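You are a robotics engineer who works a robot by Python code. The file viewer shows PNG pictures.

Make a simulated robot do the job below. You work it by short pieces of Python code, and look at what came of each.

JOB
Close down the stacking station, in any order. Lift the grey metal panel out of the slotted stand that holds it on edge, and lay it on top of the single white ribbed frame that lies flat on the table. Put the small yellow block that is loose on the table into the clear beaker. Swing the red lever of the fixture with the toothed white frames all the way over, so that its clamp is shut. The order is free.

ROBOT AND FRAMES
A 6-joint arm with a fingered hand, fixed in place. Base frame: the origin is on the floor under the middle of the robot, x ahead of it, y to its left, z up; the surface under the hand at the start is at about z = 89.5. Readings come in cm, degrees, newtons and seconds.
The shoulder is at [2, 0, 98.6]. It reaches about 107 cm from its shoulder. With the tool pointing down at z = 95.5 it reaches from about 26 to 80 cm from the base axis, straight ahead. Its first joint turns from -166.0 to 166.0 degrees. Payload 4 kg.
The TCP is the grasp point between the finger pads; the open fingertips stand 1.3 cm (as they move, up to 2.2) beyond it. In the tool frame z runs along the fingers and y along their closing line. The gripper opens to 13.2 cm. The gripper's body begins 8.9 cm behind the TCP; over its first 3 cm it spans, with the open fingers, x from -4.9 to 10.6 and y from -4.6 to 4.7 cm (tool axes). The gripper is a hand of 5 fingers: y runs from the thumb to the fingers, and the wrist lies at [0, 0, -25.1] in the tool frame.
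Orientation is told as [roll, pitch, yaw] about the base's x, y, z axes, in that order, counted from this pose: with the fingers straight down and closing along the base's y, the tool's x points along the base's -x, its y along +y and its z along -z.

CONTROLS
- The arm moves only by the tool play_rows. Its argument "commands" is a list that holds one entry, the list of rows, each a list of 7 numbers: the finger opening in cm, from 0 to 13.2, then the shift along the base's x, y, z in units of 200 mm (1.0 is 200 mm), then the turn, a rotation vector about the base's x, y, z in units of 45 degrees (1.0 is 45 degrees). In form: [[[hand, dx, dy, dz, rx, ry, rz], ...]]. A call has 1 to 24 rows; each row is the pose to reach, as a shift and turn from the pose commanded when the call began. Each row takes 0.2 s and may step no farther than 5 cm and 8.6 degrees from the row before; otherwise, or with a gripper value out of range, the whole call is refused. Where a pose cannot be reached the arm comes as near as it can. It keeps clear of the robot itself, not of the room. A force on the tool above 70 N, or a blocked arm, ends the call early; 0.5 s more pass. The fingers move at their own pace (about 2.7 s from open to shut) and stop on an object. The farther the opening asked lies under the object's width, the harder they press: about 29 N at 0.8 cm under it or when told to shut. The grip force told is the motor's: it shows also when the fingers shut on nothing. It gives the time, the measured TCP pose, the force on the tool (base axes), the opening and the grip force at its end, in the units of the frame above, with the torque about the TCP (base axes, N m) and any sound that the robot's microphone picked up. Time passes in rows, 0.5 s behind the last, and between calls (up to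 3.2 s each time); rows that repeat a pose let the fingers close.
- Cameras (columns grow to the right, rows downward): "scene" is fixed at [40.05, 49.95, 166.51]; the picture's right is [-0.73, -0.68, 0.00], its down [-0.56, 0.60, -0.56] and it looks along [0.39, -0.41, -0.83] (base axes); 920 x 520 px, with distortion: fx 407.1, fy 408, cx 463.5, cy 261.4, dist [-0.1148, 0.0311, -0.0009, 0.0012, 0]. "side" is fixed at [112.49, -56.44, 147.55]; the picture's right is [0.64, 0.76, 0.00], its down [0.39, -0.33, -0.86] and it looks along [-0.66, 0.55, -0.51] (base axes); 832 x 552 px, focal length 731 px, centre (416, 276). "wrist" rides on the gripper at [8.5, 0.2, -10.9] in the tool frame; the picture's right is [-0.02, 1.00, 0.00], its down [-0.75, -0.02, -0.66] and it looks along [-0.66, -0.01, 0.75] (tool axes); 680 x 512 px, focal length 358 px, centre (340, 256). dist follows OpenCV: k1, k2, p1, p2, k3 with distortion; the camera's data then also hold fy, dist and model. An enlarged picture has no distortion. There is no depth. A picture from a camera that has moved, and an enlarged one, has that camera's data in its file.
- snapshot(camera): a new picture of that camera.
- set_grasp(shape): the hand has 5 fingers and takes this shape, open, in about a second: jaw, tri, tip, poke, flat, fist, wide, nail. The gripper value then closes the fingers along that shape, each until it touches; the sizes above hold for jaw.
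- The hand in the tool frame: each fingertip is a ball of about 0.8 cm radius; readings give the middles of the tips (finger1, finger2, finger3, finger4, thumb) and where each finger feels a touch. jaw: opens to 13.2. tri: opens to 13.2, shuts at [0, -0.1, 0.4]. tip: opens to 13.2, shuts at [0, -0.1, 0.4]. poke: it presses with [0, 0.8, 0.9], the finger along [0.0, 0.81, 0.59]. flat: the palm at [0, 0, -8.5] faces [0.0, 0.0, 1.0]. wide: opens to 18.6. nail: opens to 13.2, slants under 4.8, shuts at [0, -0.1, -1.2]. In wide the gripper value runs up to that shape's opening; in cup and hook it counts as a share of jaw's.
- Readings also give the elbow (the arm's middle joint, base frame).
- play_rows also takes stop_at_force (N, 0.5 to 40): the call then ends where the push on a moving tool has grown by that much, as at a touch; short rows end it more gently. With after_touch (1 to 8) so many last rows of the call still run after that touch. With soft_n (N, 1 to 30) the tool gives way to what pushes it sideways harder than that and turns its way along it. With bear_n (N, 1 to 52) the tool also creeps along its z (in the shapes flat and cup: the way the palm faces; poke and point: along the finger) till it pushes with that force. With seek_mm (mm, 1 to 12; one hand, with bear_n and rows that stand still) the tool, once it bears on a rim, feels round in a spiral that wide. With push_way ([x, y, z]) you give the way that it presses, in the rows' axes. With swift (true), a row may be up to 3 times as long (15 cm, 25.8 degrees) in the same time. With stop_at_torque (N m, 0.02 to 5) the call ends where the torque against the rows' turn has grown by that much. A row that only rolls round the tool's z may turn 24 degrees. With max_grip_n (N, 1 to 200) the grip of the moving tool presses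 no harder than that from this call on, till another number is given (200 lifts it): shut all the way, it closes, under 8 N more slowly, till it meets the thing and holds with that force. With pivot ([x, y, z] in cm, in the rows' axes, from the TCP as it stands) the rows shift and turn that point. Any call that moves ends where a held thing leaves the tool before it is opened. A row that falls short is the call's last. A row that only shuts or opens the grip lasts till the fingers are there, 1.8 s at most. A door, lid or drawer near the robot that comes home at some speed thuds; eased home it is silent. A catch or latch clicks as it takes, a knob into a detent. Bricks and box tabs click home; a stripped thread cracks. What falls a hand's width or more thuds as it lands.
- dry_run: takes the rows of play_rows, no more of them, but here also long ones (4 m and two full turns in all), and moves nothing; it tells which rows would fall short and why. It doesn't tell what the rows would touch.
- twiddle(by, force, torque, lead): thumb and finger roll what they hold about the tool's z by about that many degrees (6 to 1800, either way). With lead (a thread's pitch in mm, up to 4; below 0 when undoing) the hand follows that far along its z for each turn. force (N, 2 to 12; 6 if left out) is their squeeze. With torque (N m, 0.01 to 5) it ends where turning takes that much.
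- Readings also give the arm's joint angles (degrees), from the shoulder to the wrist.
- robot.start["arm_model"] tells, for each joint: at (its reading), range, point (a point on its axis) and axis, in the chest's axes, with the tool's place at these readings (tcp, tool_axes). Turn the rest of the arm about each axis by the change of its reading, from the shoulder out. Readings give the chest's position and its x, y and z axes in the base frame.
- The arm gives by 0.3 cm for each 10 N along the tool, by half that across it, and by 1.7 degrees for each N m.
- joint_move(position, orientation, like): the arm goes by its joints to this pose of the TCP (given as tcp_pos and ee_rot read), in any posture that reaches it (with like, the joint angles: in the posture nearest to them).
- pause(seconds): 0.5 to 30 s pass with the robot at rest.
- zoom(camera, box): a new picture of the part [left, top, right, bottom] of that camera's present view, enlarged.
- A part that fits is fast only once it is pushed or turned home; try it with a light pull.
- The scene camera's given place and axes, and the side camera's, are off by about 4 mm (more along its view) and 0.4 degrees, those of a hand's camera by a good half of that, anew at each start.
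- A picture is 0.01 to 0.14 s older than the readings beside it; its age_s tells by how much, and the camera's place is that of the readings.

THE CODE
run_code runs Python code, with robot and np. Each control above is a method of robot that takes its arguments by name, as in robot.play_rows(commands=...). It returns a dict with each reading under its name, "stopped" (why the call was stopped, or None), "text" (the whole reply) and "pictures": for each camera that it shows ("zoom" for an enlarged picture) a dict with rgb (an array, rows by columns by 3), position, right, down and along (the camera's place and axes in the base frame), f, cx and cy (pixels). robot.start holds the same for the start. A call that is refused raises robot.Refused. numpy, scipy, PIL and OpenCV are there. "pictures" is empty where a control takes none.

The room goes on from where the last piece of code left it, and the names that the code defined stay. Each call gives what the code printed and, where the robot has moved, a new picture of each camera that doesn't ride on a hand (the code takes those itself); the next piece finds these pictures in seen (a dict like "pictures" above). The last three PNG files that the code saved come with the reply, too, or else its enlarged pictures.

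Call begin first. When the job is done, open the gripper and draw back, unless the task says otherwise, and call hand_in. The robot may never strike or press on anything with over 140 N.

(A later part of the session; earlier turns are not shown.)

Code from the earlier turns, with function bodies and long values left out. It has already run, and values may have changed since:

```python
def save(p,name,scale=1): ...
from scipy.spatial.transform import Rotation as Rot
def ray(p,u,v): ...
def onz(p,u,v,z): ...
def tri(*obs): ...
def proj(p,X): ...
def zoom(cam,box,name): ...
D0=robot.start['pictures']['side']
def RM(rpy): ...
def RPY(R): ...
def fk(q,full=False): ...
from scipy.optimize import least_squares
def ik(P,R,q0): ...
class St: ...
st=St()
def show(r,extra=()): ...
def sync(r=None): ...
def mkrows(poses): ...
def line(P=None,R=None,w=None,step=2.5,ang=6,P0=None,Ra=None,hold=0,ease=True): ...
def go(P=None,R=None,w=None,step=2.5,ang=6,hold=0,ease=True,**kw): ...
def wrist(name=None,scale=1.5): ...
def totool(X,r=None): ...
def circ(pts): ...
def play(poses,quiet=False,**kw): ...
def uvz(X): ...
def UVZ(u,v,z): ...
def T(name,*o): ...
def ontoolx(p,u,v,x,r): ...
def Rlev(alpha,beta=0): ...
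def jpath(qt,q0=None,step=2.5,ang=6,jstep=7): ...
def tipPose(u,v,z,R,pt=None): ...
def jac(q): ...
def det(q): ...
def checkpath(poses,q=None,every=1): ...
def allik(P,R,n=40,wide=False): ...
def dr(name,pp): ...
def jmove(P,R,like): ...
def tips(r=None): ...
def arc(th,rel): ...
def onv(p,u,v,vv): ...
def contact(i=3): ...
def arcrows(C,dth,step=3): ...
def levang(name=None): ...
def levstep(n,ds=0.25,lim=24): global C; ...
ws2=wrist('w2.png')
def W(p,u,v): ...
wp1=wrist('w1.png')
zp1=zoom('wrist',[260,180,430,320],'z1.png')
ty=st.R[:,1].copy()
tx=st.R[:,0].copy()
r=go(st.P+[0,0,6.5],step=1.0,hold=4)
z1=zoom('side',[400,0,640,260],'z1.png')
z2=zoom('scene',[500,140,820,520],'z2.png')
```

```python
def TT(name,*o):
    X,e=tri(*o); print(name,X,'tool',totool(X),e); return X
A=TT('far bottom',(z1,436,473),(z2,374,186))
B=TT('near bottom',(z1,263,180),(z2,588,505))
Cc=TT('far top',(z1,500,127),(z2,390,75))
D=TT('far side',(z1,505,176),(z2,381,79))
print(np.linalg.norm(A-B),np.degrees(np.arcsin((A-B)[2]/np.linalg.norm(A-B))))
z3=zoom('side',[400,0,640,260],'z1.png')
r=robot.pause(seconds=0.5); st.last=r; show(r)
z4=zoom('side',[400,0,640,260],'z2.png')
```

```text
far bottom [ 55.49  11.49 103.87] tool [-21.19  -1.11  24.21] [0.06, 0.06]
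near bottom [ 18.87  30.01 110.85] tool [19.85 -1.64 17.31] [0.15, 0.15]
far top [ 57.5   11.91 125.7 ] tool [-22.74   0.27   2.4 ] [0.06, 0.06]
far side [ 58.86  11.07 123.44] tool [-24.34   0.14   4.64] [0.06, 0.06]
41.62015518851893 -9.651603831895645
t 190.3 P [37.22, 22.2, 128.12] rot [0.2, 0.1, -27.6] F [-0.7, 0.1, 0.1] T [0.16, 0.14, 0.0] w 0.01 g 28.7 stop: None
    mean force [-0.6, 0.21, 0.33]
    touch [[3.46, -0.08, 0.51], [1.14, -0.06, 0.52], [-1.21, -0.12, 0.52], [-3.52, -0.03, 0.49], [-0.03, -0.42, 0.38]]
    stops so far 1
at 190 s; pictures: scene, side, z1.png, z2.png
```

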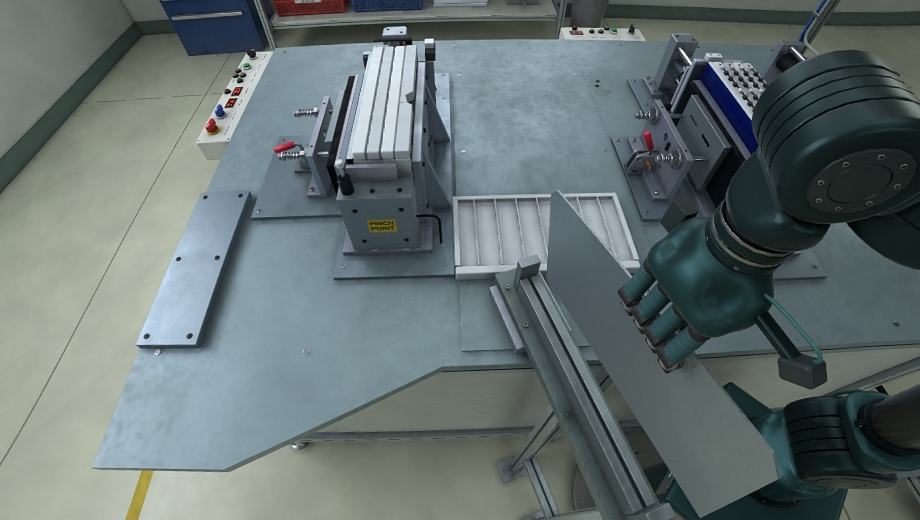

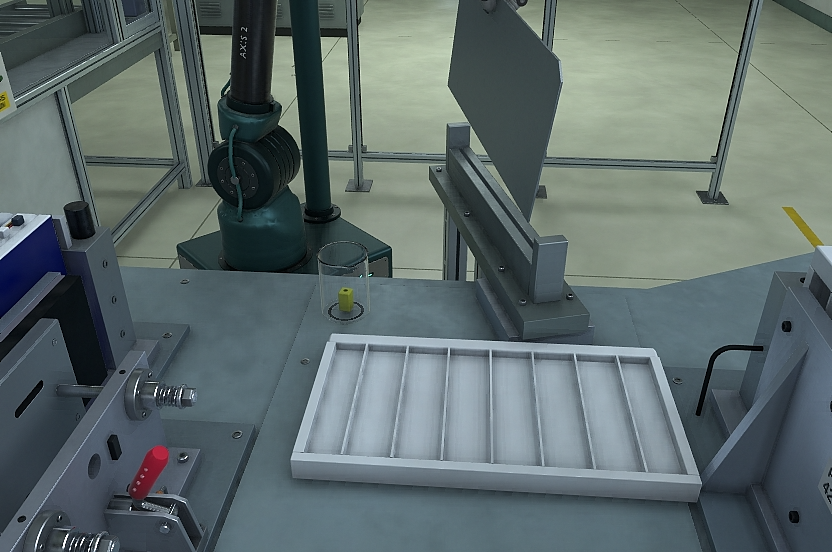

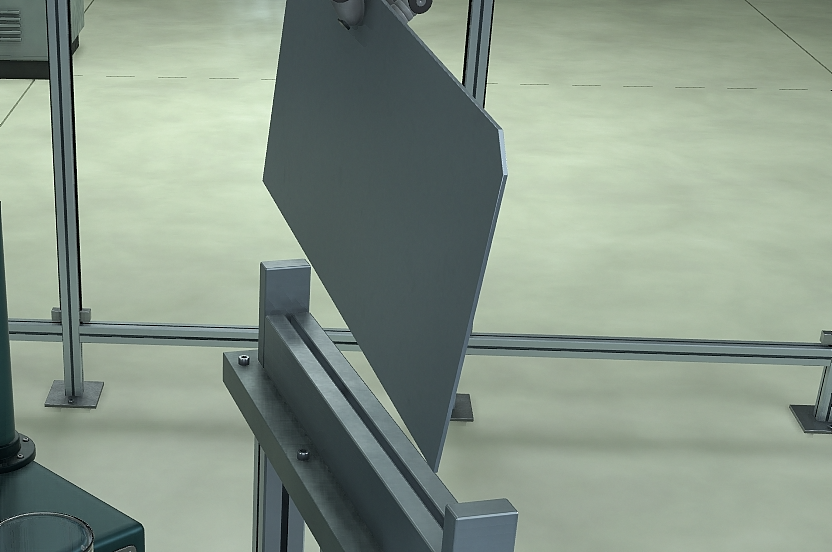

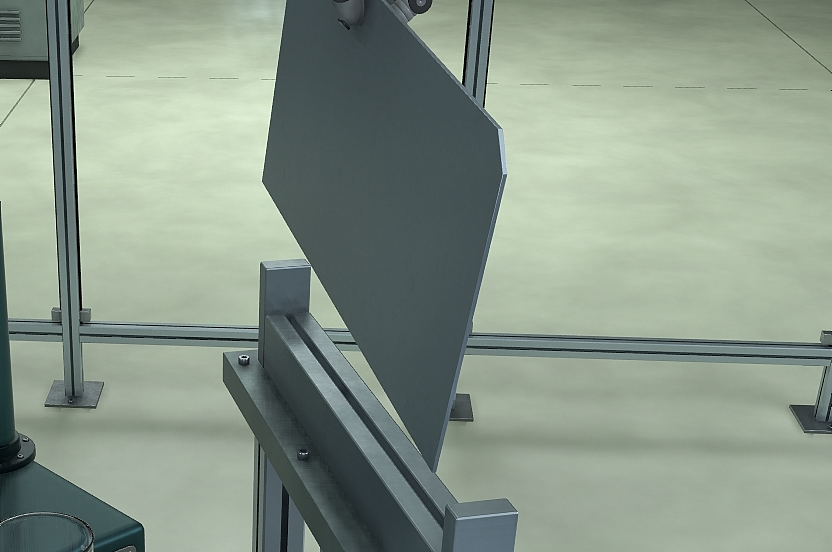

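```python
r=go(st.P+[0,0,2.5],step=0.8)
z3=zoom('side',[400,0,640,260],'z1.png')
r=robot.pause(seconds=3); st.last=r; show(r,['fingertips'])
z4=zoom('side',[400,0,640,260],'z2.png')
q=[10,40,0,40,0,100,-145]
for v,z in [(48,128),(52,124),(56,120),(60,118),(60,116),(62,116)]:
    for tau in (0,6,12,18):
        P=UVZ(39,v,z); az=np.arctan2(P[1],P[0]-2); ax=np.array([np.sin(az),-np.cos(az),0])
        R=Rot.from_rotvec(ax*np.radians(tau)).as_matrix()@RM([0,0,45])
        qq,e=ik(P,R,q); print(v,z,tau,qq.round(0),round(e,2),round(det(qq),3))
```

```text
t 191.8 P [37.18, 22.18, 130.49] rot [0.2, 0.2, -27.6] F [-0.3, 1.6, 0.5] T [0.17, 0.15, 0.01] w 0.01 g 29.1 stop: None
    touch [[3.5, -0.1, 0.5], [1.09, -0.12, 0.46], [-1.09, -0.05, 0.56], [-3.51, -0.05, 0.38], [-0.05, -0.41, 0.32]]
    joints allow a turn about the tool's z of [200.0, -140.0]
    stops so far 1
t 194.8 P [37.18, 22.19, 130.48] rot [0.2, 0.2, -27.6] F [-0.9, 0.2, 0.2] T [0.16, 0.14, -0.02] w 0.01 g 29.2 stop: None
    mean force [-0.71, 0.39, 0.32]
    fingertips [[3.43, 0.52, 0.52], [1.15, 0.34, 0.51], [-1.25, 0.53, 0.64], [-3.53, 0.47, 0.43], [0.0, -1.0, 0.14]]
    touch [[3.43, -0.14, 0.44], [1.14, -0.05, 0.43], [-1.21, -0.15, 0.56], [-3.44, 0.03, 0.45], [-0.02, -0.39, 0.31]]
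    stops so far 1
48 128 0 [   6.   34.    0.   30.    0.  115. -141.] 0.31 0.105
48 128 6 [   6.   28.    0.   41.    0.  105. -141.] 0.0 0.099
48 128 12 [   6.   23.    0.   51.    0.   94. -141.] 0.0 0.046
48 128 18 [   6.   18.    0.   60.   -0.   84. -141.] 0.0 -0.028
52 124 0 [   8.   39.    0.   28.    0.  113. -143.] 0.0 0.092
52 124 6 [   8.   31.    0.   43.    0.  100. -143.] 0.0 0.077
52 124 12 [   8.   26.    0.   53.    0.   89. -143.] 0.0 0.008
52 124 18 [   8.   21.    0.   62.    0.   79. -143.] 0.0 -0.079
56 120 0 [  10.   44.    0.   26.    0.  111. -145.] 0.0 0.076
56 120 6 [  10.   35.    0.   42.    0.   97. -145.] 0.0 0.054
56 120 12 [  10.   30.    0.   53.   -0.   85. -145.] 0.0 -0.028
56 120 18 [  10.   25.    0.   62.    0.   75. -145.] 0.0 -0.127
60 118 0 [  12.   52.    0.   12.    0.  115. -147.] 0.71 -0.0
60 118 6 [  12.   43.    0.   32.    0.  100. -147.] 0.0 0.056
60 118 12 [  12.   35.    0.   46.   -0.   87. -147.] 0.0 -0.016
60 118 18 [  12.   30.    0.   56.    0.   75. -147.] 0.0 -0.122
60 116 0 [  12.   52.    0.   15.    0.  113. -147.] 0.0 0.019
60 116 6 [  12.   40.    0.   39.    0.   94. -147.] 0.0 0.037
60 116 12 [  12.   34.    0.   51.   -0.   82. -147.] 0.0 -0.056
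60 116 18 [  12.   30.    0.   61.    0.   72. -147.] 0.0 -0.167
62 116 0 [  13.   54.    0.   12.    0.  113. -148.] 0.96 -0.0
62 116 6 [  13.   46.    0.   29.    0.  100. -148.] 0.0 0.048
62 116 12 [  13.   38.    0.   45.   -0.   85. -148.] 0.0 -0.025
62 116 18 [  13.   33.    0.   55.    0.   74. -148.] 0.0 -0.137
at 195 s; pictures: scene, side, z1.png, z2.png
```

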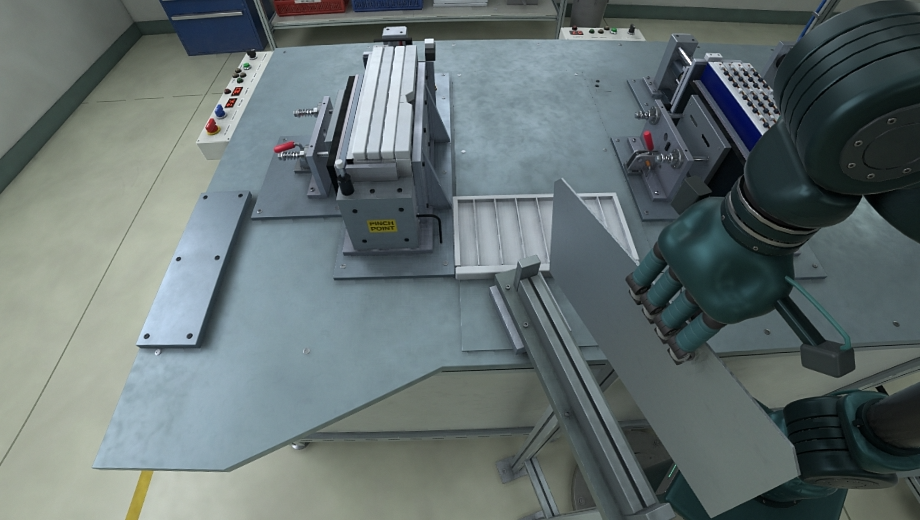

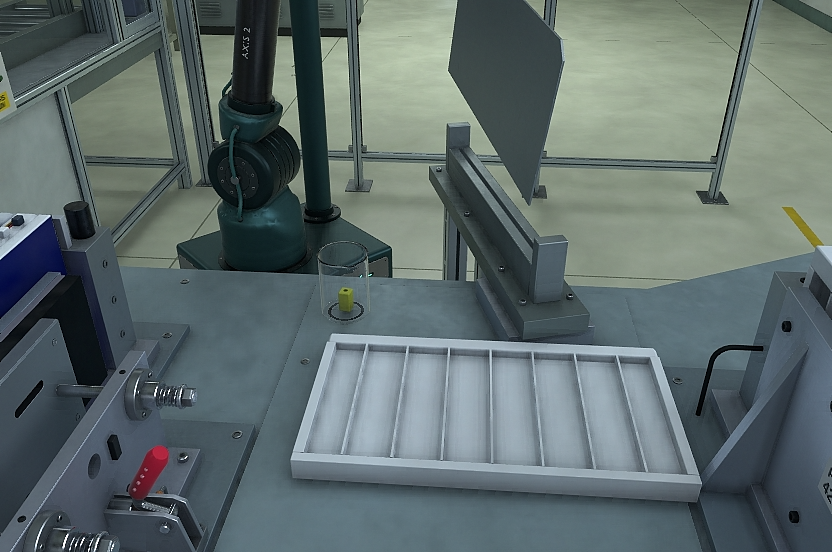

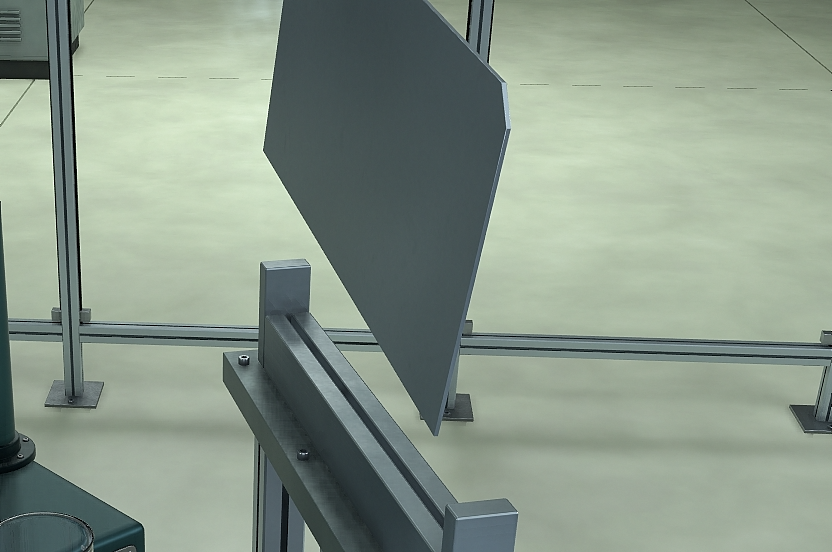

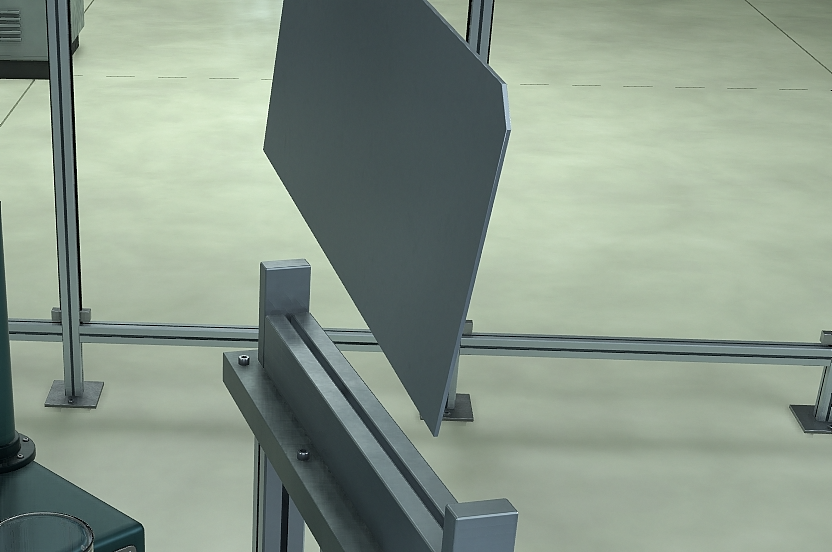

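```python
T('rod low',W(ws2,505,455),(D0,698,414),(zp1,565,364))
T('rod high',W(ws2,506,601),(D0,762,348),W(wp1,659,483))
T('gusset foot',W(ws2,352,452),(D0,708,480))
def chain(wps,step=1.5,ang=4):
    out=[];P0,Ra=st.P,st.R
    for P,R in wps:
        out+=line(P,R,step=step,ang=ang,P0=P0,Ra=Ra,ease=False); P0,Ra=np.array(P,float),R
    return out
def smooth(poses,k=3):
    ps=[(st.P,st.R,st.w)]*k+list(poses)+[poses[-1]]*(2*k-1)
    out=[]
    for i in range(1,len(ps)-k):
        seg=ps[i:i+k]; out.append((np.mean([s[0] for s in seg],0),Rot.from_matrix(np.array([s[1] for s in seg])).mean().as_matrix(),seg[-1][2]))
    return out
p1=smooth(chain([([44,6,130.5],RM([0,0,-20]))],step=1.4)); print(len(p1)); checkpath(p1,every=6)
r=play(p1); print(r['joint angles'])
p2=smooth(chain([([53,-6,127],RM([0,0,15]))],step=1.4,ang=3)); print(len(p2)); checkpath(p2,every=6)
r=play(p2); print(r['joint angles'])
```

```text
rod low [83.97 10.75 89.97] uvz [66.98 51.77 89.97] [0.21, 0.1, 0.18]
rod high [87.44 14.34 99.72] uvz [71.97 51.69 99.72] [0.24, 0.13, 0.22]
gusset foot [90.81  0.85 91.52] uvz [64.82 63.61 91.52] [0.0, 0.0]
17
0 [ 37.35  21.81 130.5 ] [  0.   0. -27.] [-32.   5.   0.  72.   0. 103. -31.] 0.0 det 0.108
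6 [ 40.32  14.74 130.5 ] [  0.   0. -24.] [-21.   4.   0.  73.   0. 103. -45.] 0.0 det 0.106
12 [ 43.47   7.25 130.5 ] [  0.   0. -21.] [-10.   5.   0.  71.   0. 103. -60.] 0.0 det 0.11
16 [ 44.    6.  130.5] [  0.   0. -20.] [ -8.   6.   0.  71.   0. 103. -62.] 0.0 det 0.111
t 198.3 P [43.96, 5.88, 130.55] rot [0.2, 0.1, -20.0] F [-1.0, 0.5, 1.1] T [0.1, 0.16, 0.04] w 0.01 g 29.6 stop: None
    mean force [-0.68, 0.36, 1.12]
    touch [[3.56, -0.03, 0.49], [1.13, -0.06, 0.52], [-1.2, -0.08, 0.46], [-3.51, -0.13, 0.54], [-0.11, -0.45, 0.34]]
    joints allow a turn about the tool's z of [230.0, -110.0]
    stops so far 1
[-8.1, 5.8, 0.0, 70.6, 1.1, 103.6, -63.0]
16
0 [ 44.25   5.67 130.4 ] [  0.   0. -19.] [ -8.   6.   0.  71.   0. 103. -63.] 0.0 det 0.111
6 [ 48.5    0.   128.75] [ 0.  0. -3.] [  0.  11.   0.  67.   0. 102. -88.] 0.0 det 0.105
12 [ 52.75  -5.67 127.1 ] [ 0.  0. 14.] [   6.   17.    0.   62.    0.  102. -110.] 0.0 det 0.105
15 [ 53.  -6. 127.] [ 0.  0. 15.] [   7.   17.    0.   61.    0.  102. -112.] 0.0 det 0.105
t 201.8 P [53.04, -5.97, 127.15] rot [0.2, 0.5, 15.0] F [-0.9, -0.1, 0.8] T [0.02, 0.22, 0.03] w 0.01 g 29.0 stop: None
    mean force [-0.78, -0.01, 0.27]
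    touch [[3.38, -0.16, 0.42], [1.17, -0.15, 0.47], [-1.16, -0.12, 0.46], [-3.48, -0.03, 0.47], [-0.12, -0.41, 0.36]]
    joints allow a turn about the tool's z of [280.0, -60.0]
    stops so far 1
[6.8, 17.4, 0.0, 60.5, 0.2, 102.5, -112.0]
at 202 s; pictures: scene, side
```

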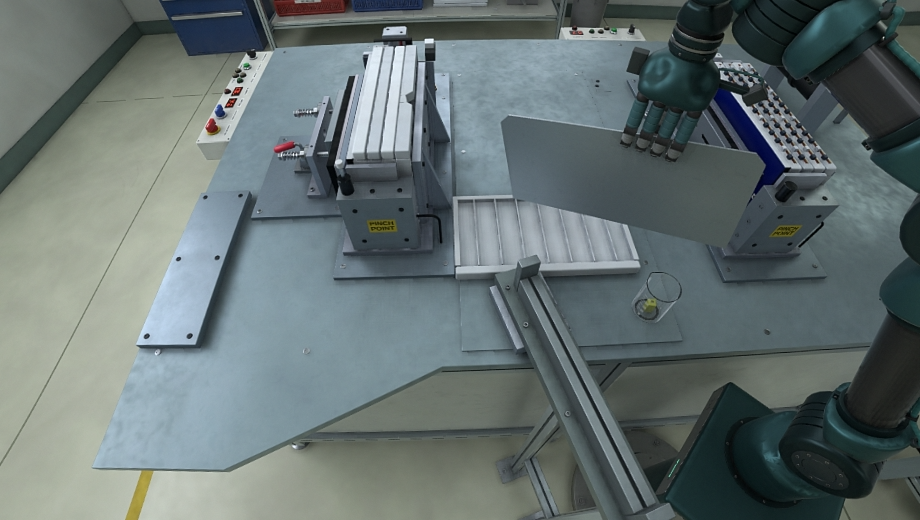

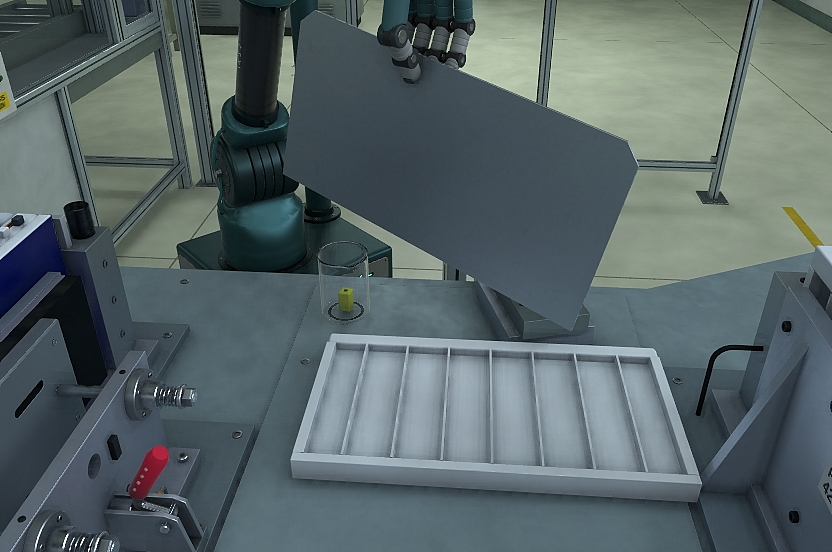

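```python
# panel frame: x along length (+ = camera side / near end), z from top edge to bottom edge, origin at top-edge middle
L2,H,CF=20.85,21.8,1.85
PM={'fb':[-L2,0,H],'nb':[L2,0,H],'ft':[-L2+CF,0,0],'fs':[-L2,0,2.0],'nt':[L2-CF,0,0],'ns':[L2,0,2.0]}
def fitpanel(obs,guess=None):
    r=st.last;Rt=RM(r['ee_rot']);Pt=np.array(r['tcp_pos'])
    if guess is None: guess=(Pt+Rt@np.array([-4,0,-1.]),Rt)
    def f(x):
        R=Rot.from_rotvec(x[3:]).as_matrix()@guess[1];o=guess[0]+x[:3];e=[]
        for p,k,u,v in obs:
            X=o+R@np.array(PM[k]);c,d=ray(p,u,v);w=X-c;e+=list(w-d*(w@d))
        return np.array(e)
    s=least_squares(f,np.zeros(6));R=Rot.from_rotvec(s.x[3:]).as_matrix()@guess[1];o=guess[0]+s.x[:3]
    print('rms',np.sqrt((s.fun**2).sum()/len(obs)).round(2),'rel rot (tool xyz rotvec)',np.degrees(Rot.from_matrix(Rt.T@R).as_rotvec()),'TCP in panel',R.T@(Pt-o))
    for k in ('fb','nb','ft','nt'): print('  ',k,uvz(o+R@np.array(PM[k])))
    print('   tilt from vertical',np.degrees(np.arcsin(abs(R[2,1]))).round(1),'edge slope',np.degrees(np.arcsin(R[2,0])).round(1))
    return o,R
S,D=seen['scene'],seen['side']
po,pR=fitpanel([(D,'fb',570,331),(D,'nb',283,172),(D,'ft',626,141),(D,'fs',638,166),(D,'nt',316,11),(D,'ns',301,22),(S,'fb',514,198),(S,'nb',724,248),(S,'ft',509,115),(S,'fs',501,122),(S,'nt',756,153),(S,'ns',765,165)])
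p3=smooth(chain([(UVZ(37.5,49,122.5),RM([0,0,45]))],step=1.3,ang=2.5)); print(len(p3)); checkpath(p3,every=6)
r=play(p3); print(r['joint angles'])
```

```text
rms 0.27 rel rot (tool xyz rotvec) [ 4.81 10.84 -0.87] TCP in panel [ 4.47 -0.38  1.15]
   fb [ 50.72  53.07 101.95]
   nb [ 15.15  32.91 110.17]
   ft [ 53.72  52.77 123.62]
   nt [ 21.31  34.4  131.11]
   tilt from vertical 4.5 edge slope 11.4
17
0 [ 53.21  -6.05 126.88] [ 0.  0. 16.] [   7.   17.    0.   61.    0.  102. -113.] 0.0 det 0.105
6 [ 56.77  -6.98 124.92] [ 0.  0. 29.] [   7.   22.    0.   57.    0.  101. -126.] 0.0 det 0.1
12 [ 60.54  -7.97 122.85] [ 0.  0. 43.] [   8.   28.    0.   50.    0.  102. -140.] 0.0 det 0.098
16 [ 61.16  -8.13 122.5 ] [ 0.  0. 45.] [   8.   29.    0.   49.    0.  102. -143.] 0.0 det 0.098
t 205.3 P [61.13, -8.17, 122.35] rot [0.2, 0.3, 44.7] F [-0.6, -1.3, 0.1] T [-0.11, 0.21, -0.02] w 0.01 g 28.6 stop: None
    mean force [-0.56, -0.14, 0.08]
    touch [[3.59, -0.04, 0.46], [1.13, -0.13, 0.56], [-1.25, -0.14, 0.48], [-3.44, -0.06, 0.48], [-0.01, -0.4, 0.25]]
    joints allow a turn about the tool's z of [310.0, -30.0]
    stops so far 1
[7.9, 29.2, 0.0, 48.9, -0.6, 102.2, -142.0]
at 205 s; pictures: scene, side
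```

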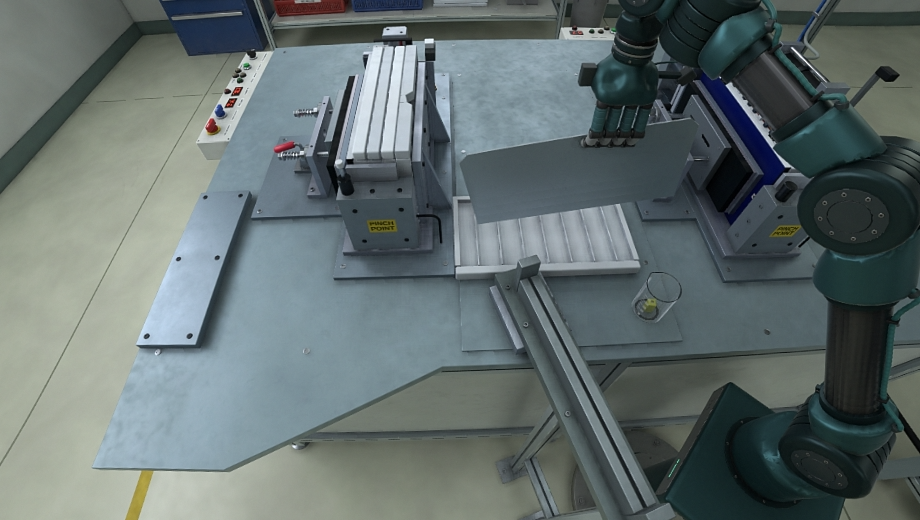

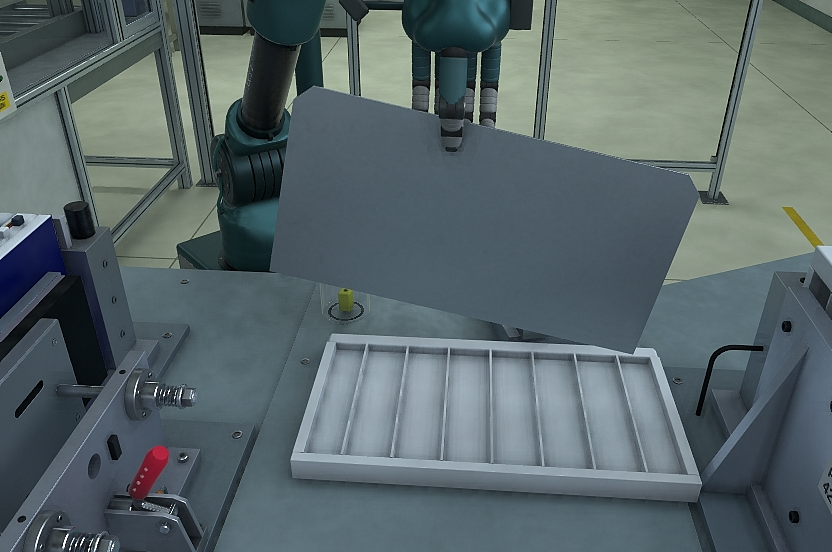

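```python
S,D=seen['scene'],seen['side']
po,pR=fitpanel([(D,'fb',633,353),(D,'nb',271,270),(D,'ft',689,175),(D,'fs',698,196),(D,'nt',314,86),(D,'ns',294,99),(S,'fb',477,224),(S,'nb',672,197),(S,'ft',467,154),(S,'fs',459,164),(S,'nt',691,118),(S,'ns',699,126)])
def Rrad(P,tau,yaw=45):
    az=np.arctan2(P[1],P[0]-2); ax=np.array([np.sin(az),-np.cos(az),0])
    return Rot.from_rotvec(ax*np.radians(tau)).as_matrix()@RM([0,0,yaw])
Pa=UVZ(39.5,59.5,119.0)
p4=smooth(chain([(Pa,Rrad(Pa,6))],step=0.9,ang=2)); print(len(p4)); checkpath(p4,every=3)
r=play(p4); print(r['joint angles'])
zA=zoom('side',[230,90,790,462],'z1.png'); zB=zoom('scene',[430,70,730,290],'z2.png')
```

```text
rms 0.33 rel rot (tool xyz rotvec) [ 4.73 11.43  0.02] TCP in panel [ 4.85 -0.74  1.35]
   fb [58.45 50.18 97.11]
   nb [ 17.62  49.64 105.58]
   ft [ 61.07  48.47 118.77]
   nt [ 23.86  47.98 126.48]
   tilt from vertical 4.5 edge slope 11.7
17
0 [ 61.39  -8.29 122.41] [-0. -0. 45.] [   8.   29.    0.   49.   -0.  102. -143.] 0.0 det 0.097
3 [ 63.2   -9.52 121.69] [-1. -1. 45.] [   9.   32.    0.   46.   -0.  101. -144.] 0.0 det 0.089
6 [ 65.24 -10.91 120.88] [-2. -2. 45.] [  10.   35.    0.   42.   -0.  101. -144.] 0.0 det 0.081
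9 [ 67.28 -12.29 120.08] [-3. -2. 45.] [  11.   38.    0.   37.   -0.  101. -145.] 0.0 det 0.072
12 [ 69.32 -13.68 119.27] [-5. -3. 45.] [  11.   42.    0.   31.   -0.  102. -146.] 0.0 det 0.062
15 [ 70.   -14.14 119.  ] [-5. -3. 45.] [  12.   44.    0.   28.    0.  103. -147.] 0.0 det 0.057
16 [ 70.   -14.14 119.  ] [-5. -3. 45.] [  12.   44.    0.   28.    0.  103. -147.] 0.0 det 0.057
t 209.2 P [69.89, -14.17, 118.97] rot [-4.7, -2.7, 45.1] F [-0.7, -0.3, 0.4] T [-0.04, 0.18, 0.0] w 0.01 g 28.8 stop: None
    mean force [-0.85, -0.76, 0.71]
    touch [[3.52, -0.12, 0.56], [1.23, -0.16, 0.5], [-1.18, -0.12, 0.48], [-3.39, -0.15, 0.46], [-0.03, -0.38, 0.28]]
    joints allow a turn about the tool's z of [320.0, -20.0]
    stops so far 1
[11.8, 44.2, 0.0, 26.3, -1.2, 104.0, -145.7]
at 209 s; pictures: scene, side, z1.png, z2.png
```

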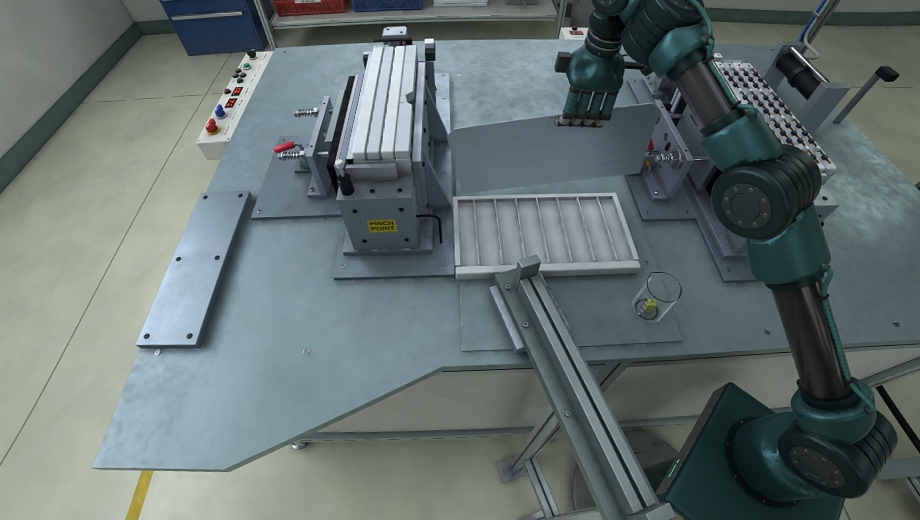

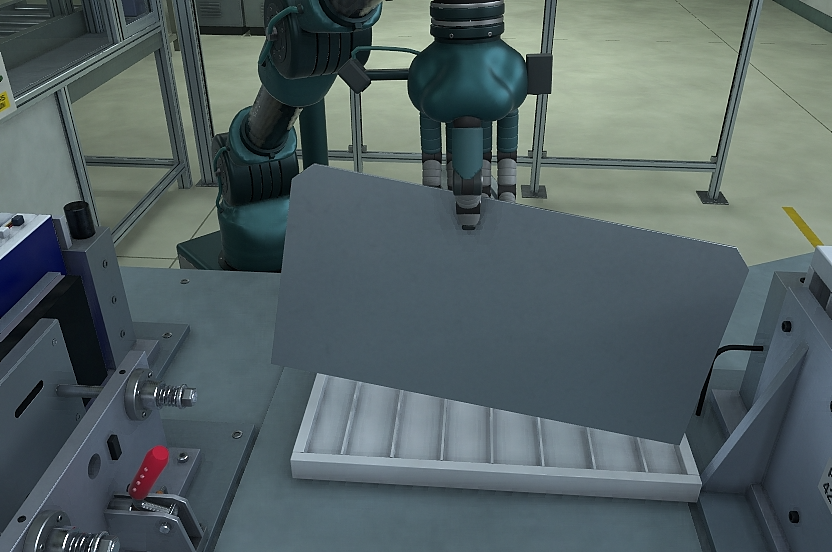

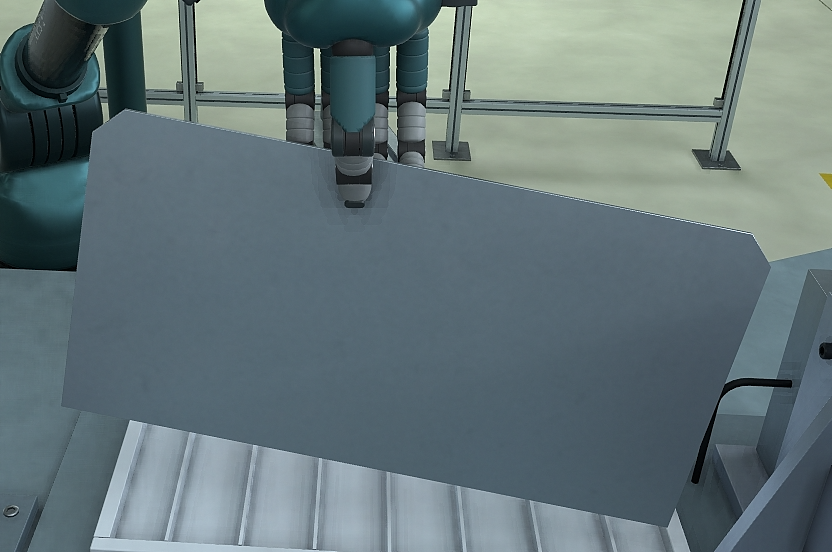

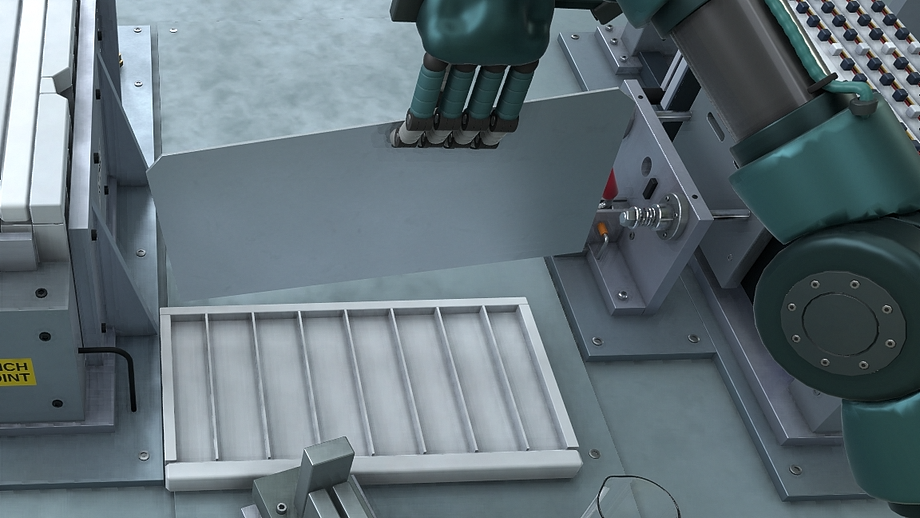

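```python
po,pR=fitpanel([(zA,'fb',667,526),(zA,'nb',62,405),(zA,'ft',752,234),(zA,'fs',769,266),(zA,'nt',127,110),(zA,'ns',94,130),(zB,'fb',176,304),(zB,'nb',585,252),(zB,'ft',163,156),(zB,'fs',147,172),(zB,'nt',618,88),(zB,'ns',636,102)])
S,D=seen['scene'],seen['side']
T('c1',(zB,527,297),(D,291,459)); T('c3',(zB,160,308),(D,702,484)); T('c4',(zB,165,470),(D,657,350)); T('c2',(zB,581,455),(D,331,335))
```

```text
rms 0.41 rel rot (tool xyz rotvec) [ 2.58 12.22  0.11] TCP in panel [ 4.91 -0.76  1.26]
   fb [61.41 61.82 94.56]
   nb [ 20.28  60.89 101.4 ]
   ft [ 63.19  59.06 116.19]
   nt [ 25.72  58.21 122.42]
   tilt from vertical 7.3 edge slope 9.4
c1 [ 60.88 -30.05  91.44] uvz [21.8  64.3  91.44] [0.12, 0.12]
c3 [90.57 -0.03 91.37] uvz [64.03 64.07 91.37] [0.11, 0.11]
c4 [74.71 15.61 91.81] uvz [63.86 41.79 91.81] [0.03, 0.03]
c2 [ 45.38 -14.29  91.84] uvz [21.99 42.19 91.84] [0.14, 0.14]
at 209 s; pictures: none, as the robot has not moved
```

```python
Pa=UVZ(39.4,60.1,115.9); Pb=UVZ(36.9,59.6,113.0)
p5=chain([(Pa,Rrad(Pa,6)),(Pb,Rrad(Pb,12))],step=0.45,ang=1); print(len(p5)); checkpath(p5,every=2)
r=play(p5+[p5[-1]]*3,stop_at_force=8); print(r['joint angles'])
zA=zoom('side',[200,150,760,522],'z1.png'); zB=zoom('scene',[430,70,730,290],'z2.png')
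```

```text
17
0 [ 70.05 -14.2  118.61] [-5. -3. 45.] [  12.   43.    0.   29.    0.  101. -147.] 0.0 det 0.057
2 [ 70.14 -14.33 117.84] [-5. -3. 45.] [  12.   42.    0.   32.    0.   99. -147.] 0.0 det 0.055
4 [ 70.22 -14.45 117.06] [-5. -3. 45.] [  12.   42.    0.   35.    0.   97. -147.] 0.0 det 0.05
6 [ 70.31 -14.58 116.29] [-5. -3. 45.] [  12.   41.    0.   37.    0.   96. -147.] 0.0 det 0.043
8 [ 70.12 -14.79 115.58] [-6. -4. 45.] [  12.   40.    0.   41.   -0.   92. -147.] 0.0 det 0.023
10 [ 69.65 -15.11 114.93] [-7. -4. 45.] [  12.   37.    0.   48.    1.   87. -149.] 0.0 det -0.014
12 [ 69.18 -15.42 114.29] [-8. -5. 45.] [  13.   35.    0.   53.    0.   83. -148.] 0.0 det -0.056
14 [ 68.71 -15.74 113.64] [-9. -6. 45.] [  13.   33.    0.   57.    0.   79. -148.] 0.0 det -0.101
16 [ 68.24 -16.05 113.  ] [-10.  -6.  46.] [  14.   31.    0.   62.    0.   75. -149.] 0.0 det -0.146
t 212.5 P [69.36, -15.23, 114.78] rot [-7.3, -4.4, 45.5] F [-4.1, -2.7, 4.7] T [-0.04, 0.14, 0.02] w 0.01 g 28.9 stop: stopped in row 14: the force on the tool changed by as much as was asked; the commanded pose now lies on the row's line, as far along as the tool got
    touch [[3.51, -0.08, 0.5], [1.23, -0.11, 0.59], [-1.22, -0.1, 0.5], [-3.5, -0.1, 0.48], [0.04, -0.37, 0.26]]
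    joints allow a turn about the tool's z of [320.0, -30.0]
    stops so far 1
    stopped in row 14 the force on the tool changed by as much as was asked; the commanded pose now lies on the row's line, as far along as the tool got
[12.3, 36.0, 0.0, 49.8, 3.3, 85.7, -150.9]
at 213 s; pictures: scene, side, z1.png, z2.png
```

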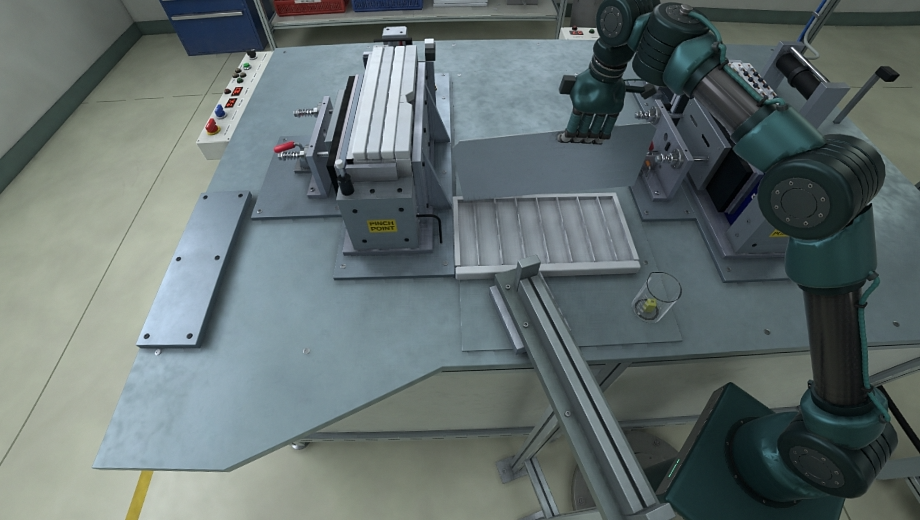

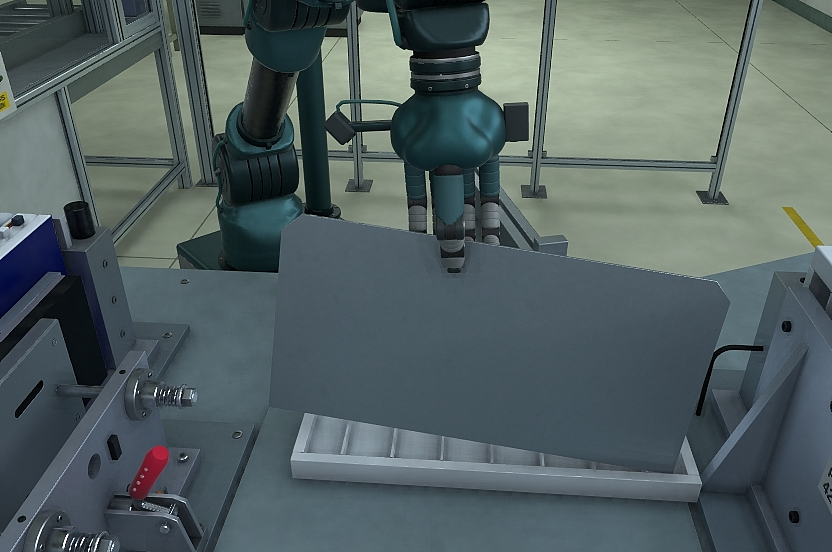

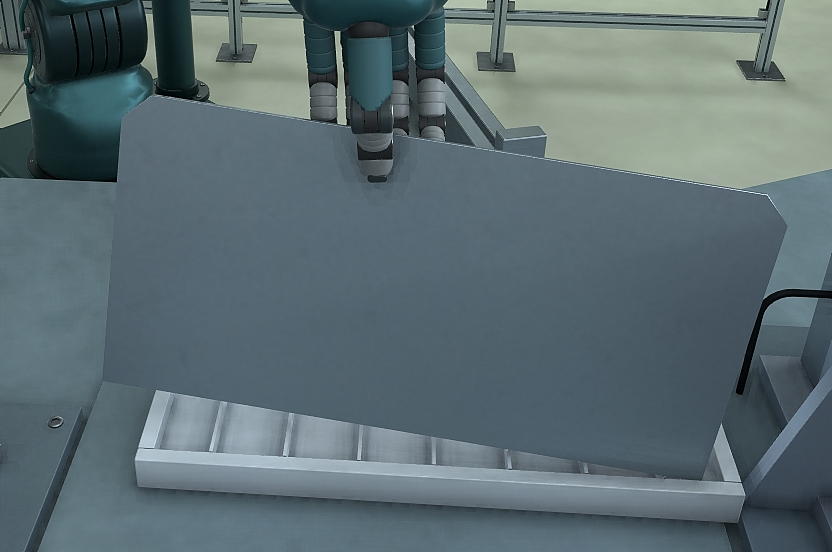

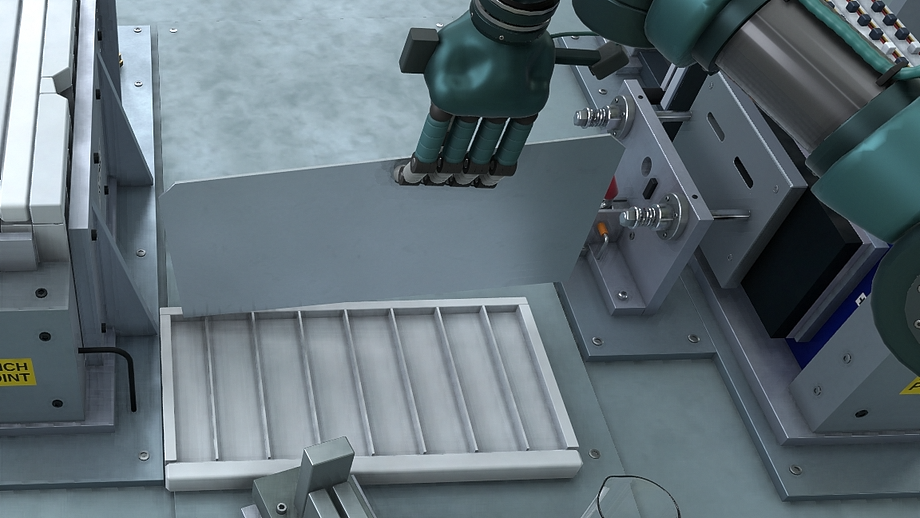

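```python
po,pR=fitpanel([(zA,'fb',701,480),(zA,'nb',103,380),(zA,'ft',767,195),(zA,'fs',787,227),(zA,'nt',153,96),(zA,'ns',122,117),(zB,'fb',183,317),(zB,'nb',569,282),(zB,'ft',176,183),(zB,'fs',159,197),(zB,'nt',609,135),(zB,'ns',626,149)])
print(uvz(np.array(st.last['tcp_pos'])),RPY(st.R))
r=robot.pause(seconds=0.5); st.last=r; show(r); print(uvz(np.array(r['mean force'])))
```

```text
rms 0.35 rel rot (tool xyz rotvec) [ 1.11 11.65  0.33] TCP in panel [ 4.76 -0.65  1.08]
   fb [61.08 62.79 91.19]
   nb [19.71 61.76 96.34]
   ft [ 61.99  59.6  112.81]
   nt [ 24.29  58.66 117.51]
   tilt from vertical 8.4 edge slope 7.1
[ 38.28  59.81 114.78] [-7.3 -4.4 45.5]
t 213.0 P [69.39, -15.25, 114.81] rot [-7.9, -4.8, 45.4] F [-1.8, -0.7, 1.3] T [-0.09, 0.13, -0.02] w 0.01 g 29.1 stop: None
    mean force [-4.33, -1.9, 4.39]
    touch [[3.52, -0.07, 0.51], [1.16, -0.07, 0.61], [-1.16, -0.15, 0.45], [-3.58, -0.05, 0.53], [0.05, -0.4, 0.16]]
    stops so far 1
[-4.41 -1.72  4.39]
at 213 s; pictures: scene, side
```

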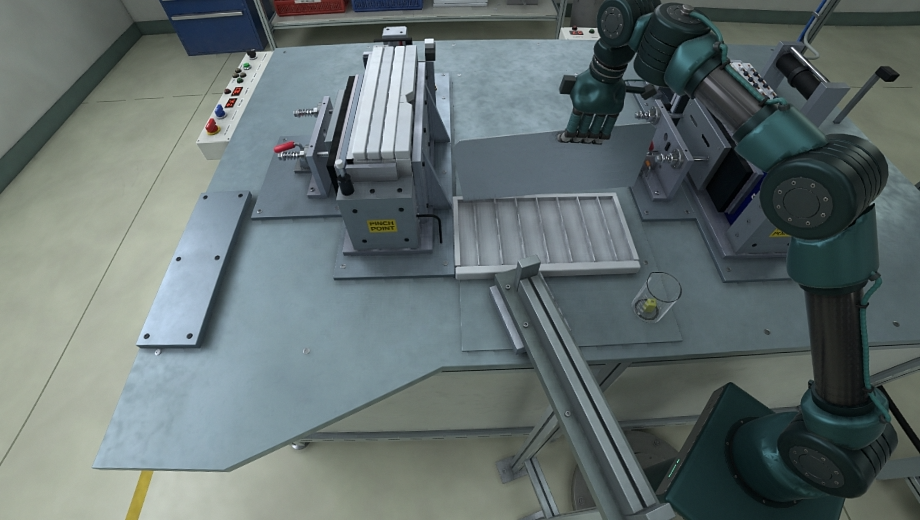

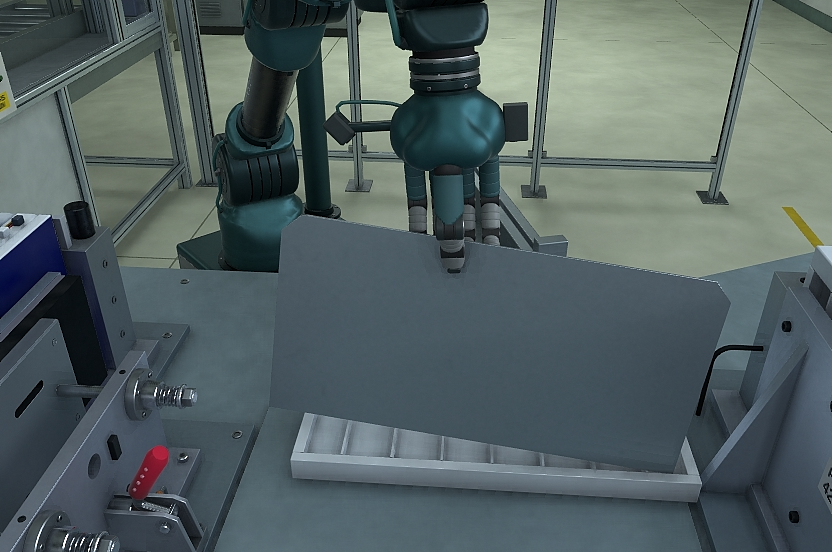

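```python
sync(); c0=uvz(st.P); rel=np.array([c0[0]-58.3,c0[2]-92.0]); pp=[]
for t in np.linspace(0,1,11)[1:]:
    a=np.radians(6.8*t); d=np.array([rel[0]*np.cos(a)-rel[1]*np.sin(a),rel[0]*np.sin(a)+rel[1]*np.cos(a)])
    P=UVZ(58.3+d[0],c0[1]-0.2*t,92+d[1]); pp.append((P,Rrad(P,9.3+4.7*t),st.w))
checkpath(pp,every=3)
r=play(pp+[pp[-1]]*3,stop_at_force=9); print(r['joint angles'],uvz(np.array(r.get('mean force',r['contact_force']))))
zA=zoom('side',[200,150,760,522],'z1.png'); zB=zoom('scene',[430,70,730,290],'z2.png')
```

```text
0 [ 69.19 -15.43 114.57] [-8. -5. 45.] [  13.   35.    0.   53.   -0.   83. -148.] 0.0 det -0.058
3 [ 68.58 -15.94 113.83] [-10.  -6.  45.] [  13.   32.    0.   58.    0.   78. -148.] 0.0 det -0.107
6 [ 68.   -16.44 113.07] [-11.  -6.  46.] [  14.   31.    0.   63.    0.   74. -149.] 0.0 det -0.157
9 [ 67.44 -16.92 112.28] [-12.  -7.  46.] [  14.   29.    0.   67.    0.   70. -149.] 0.0 det -0.206
t 214.9 P [68.31, -16.15, 113.69] rot [-10.1, -6.2, 45.8] F [-6.9, -4.2, 8.9] T [-0.03, -0.02, 0.08] w 0.01 g 29.0 stop: stopped in row 7: the force on the tool changed by as much as was asked; the commanded pose now lies on the row's line, as far along as the tool got
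    touch [[3.61, -0.16, 0.53], [1.21, -0.05, 0.58], [-1.08, -0.09, 0.5], [-3.5, -0.06, 0.48], [0.04, -0.37, 0.19]]
    joints allow a turn about the tool's z of [320.0, -20.0]
    stops so far 1
    stopped in row 7 the force on the tool changed by as much as was asked; the commanded pose now lies on the row's line, as far along as the tool got
[13.8, 31.5, 0.0, 60.0, -0.4, 76.7, -148.7] [-7.85 -1.91  8.9 ]
at 215 s; pictures: scene, side, z1.png, z2.png
```

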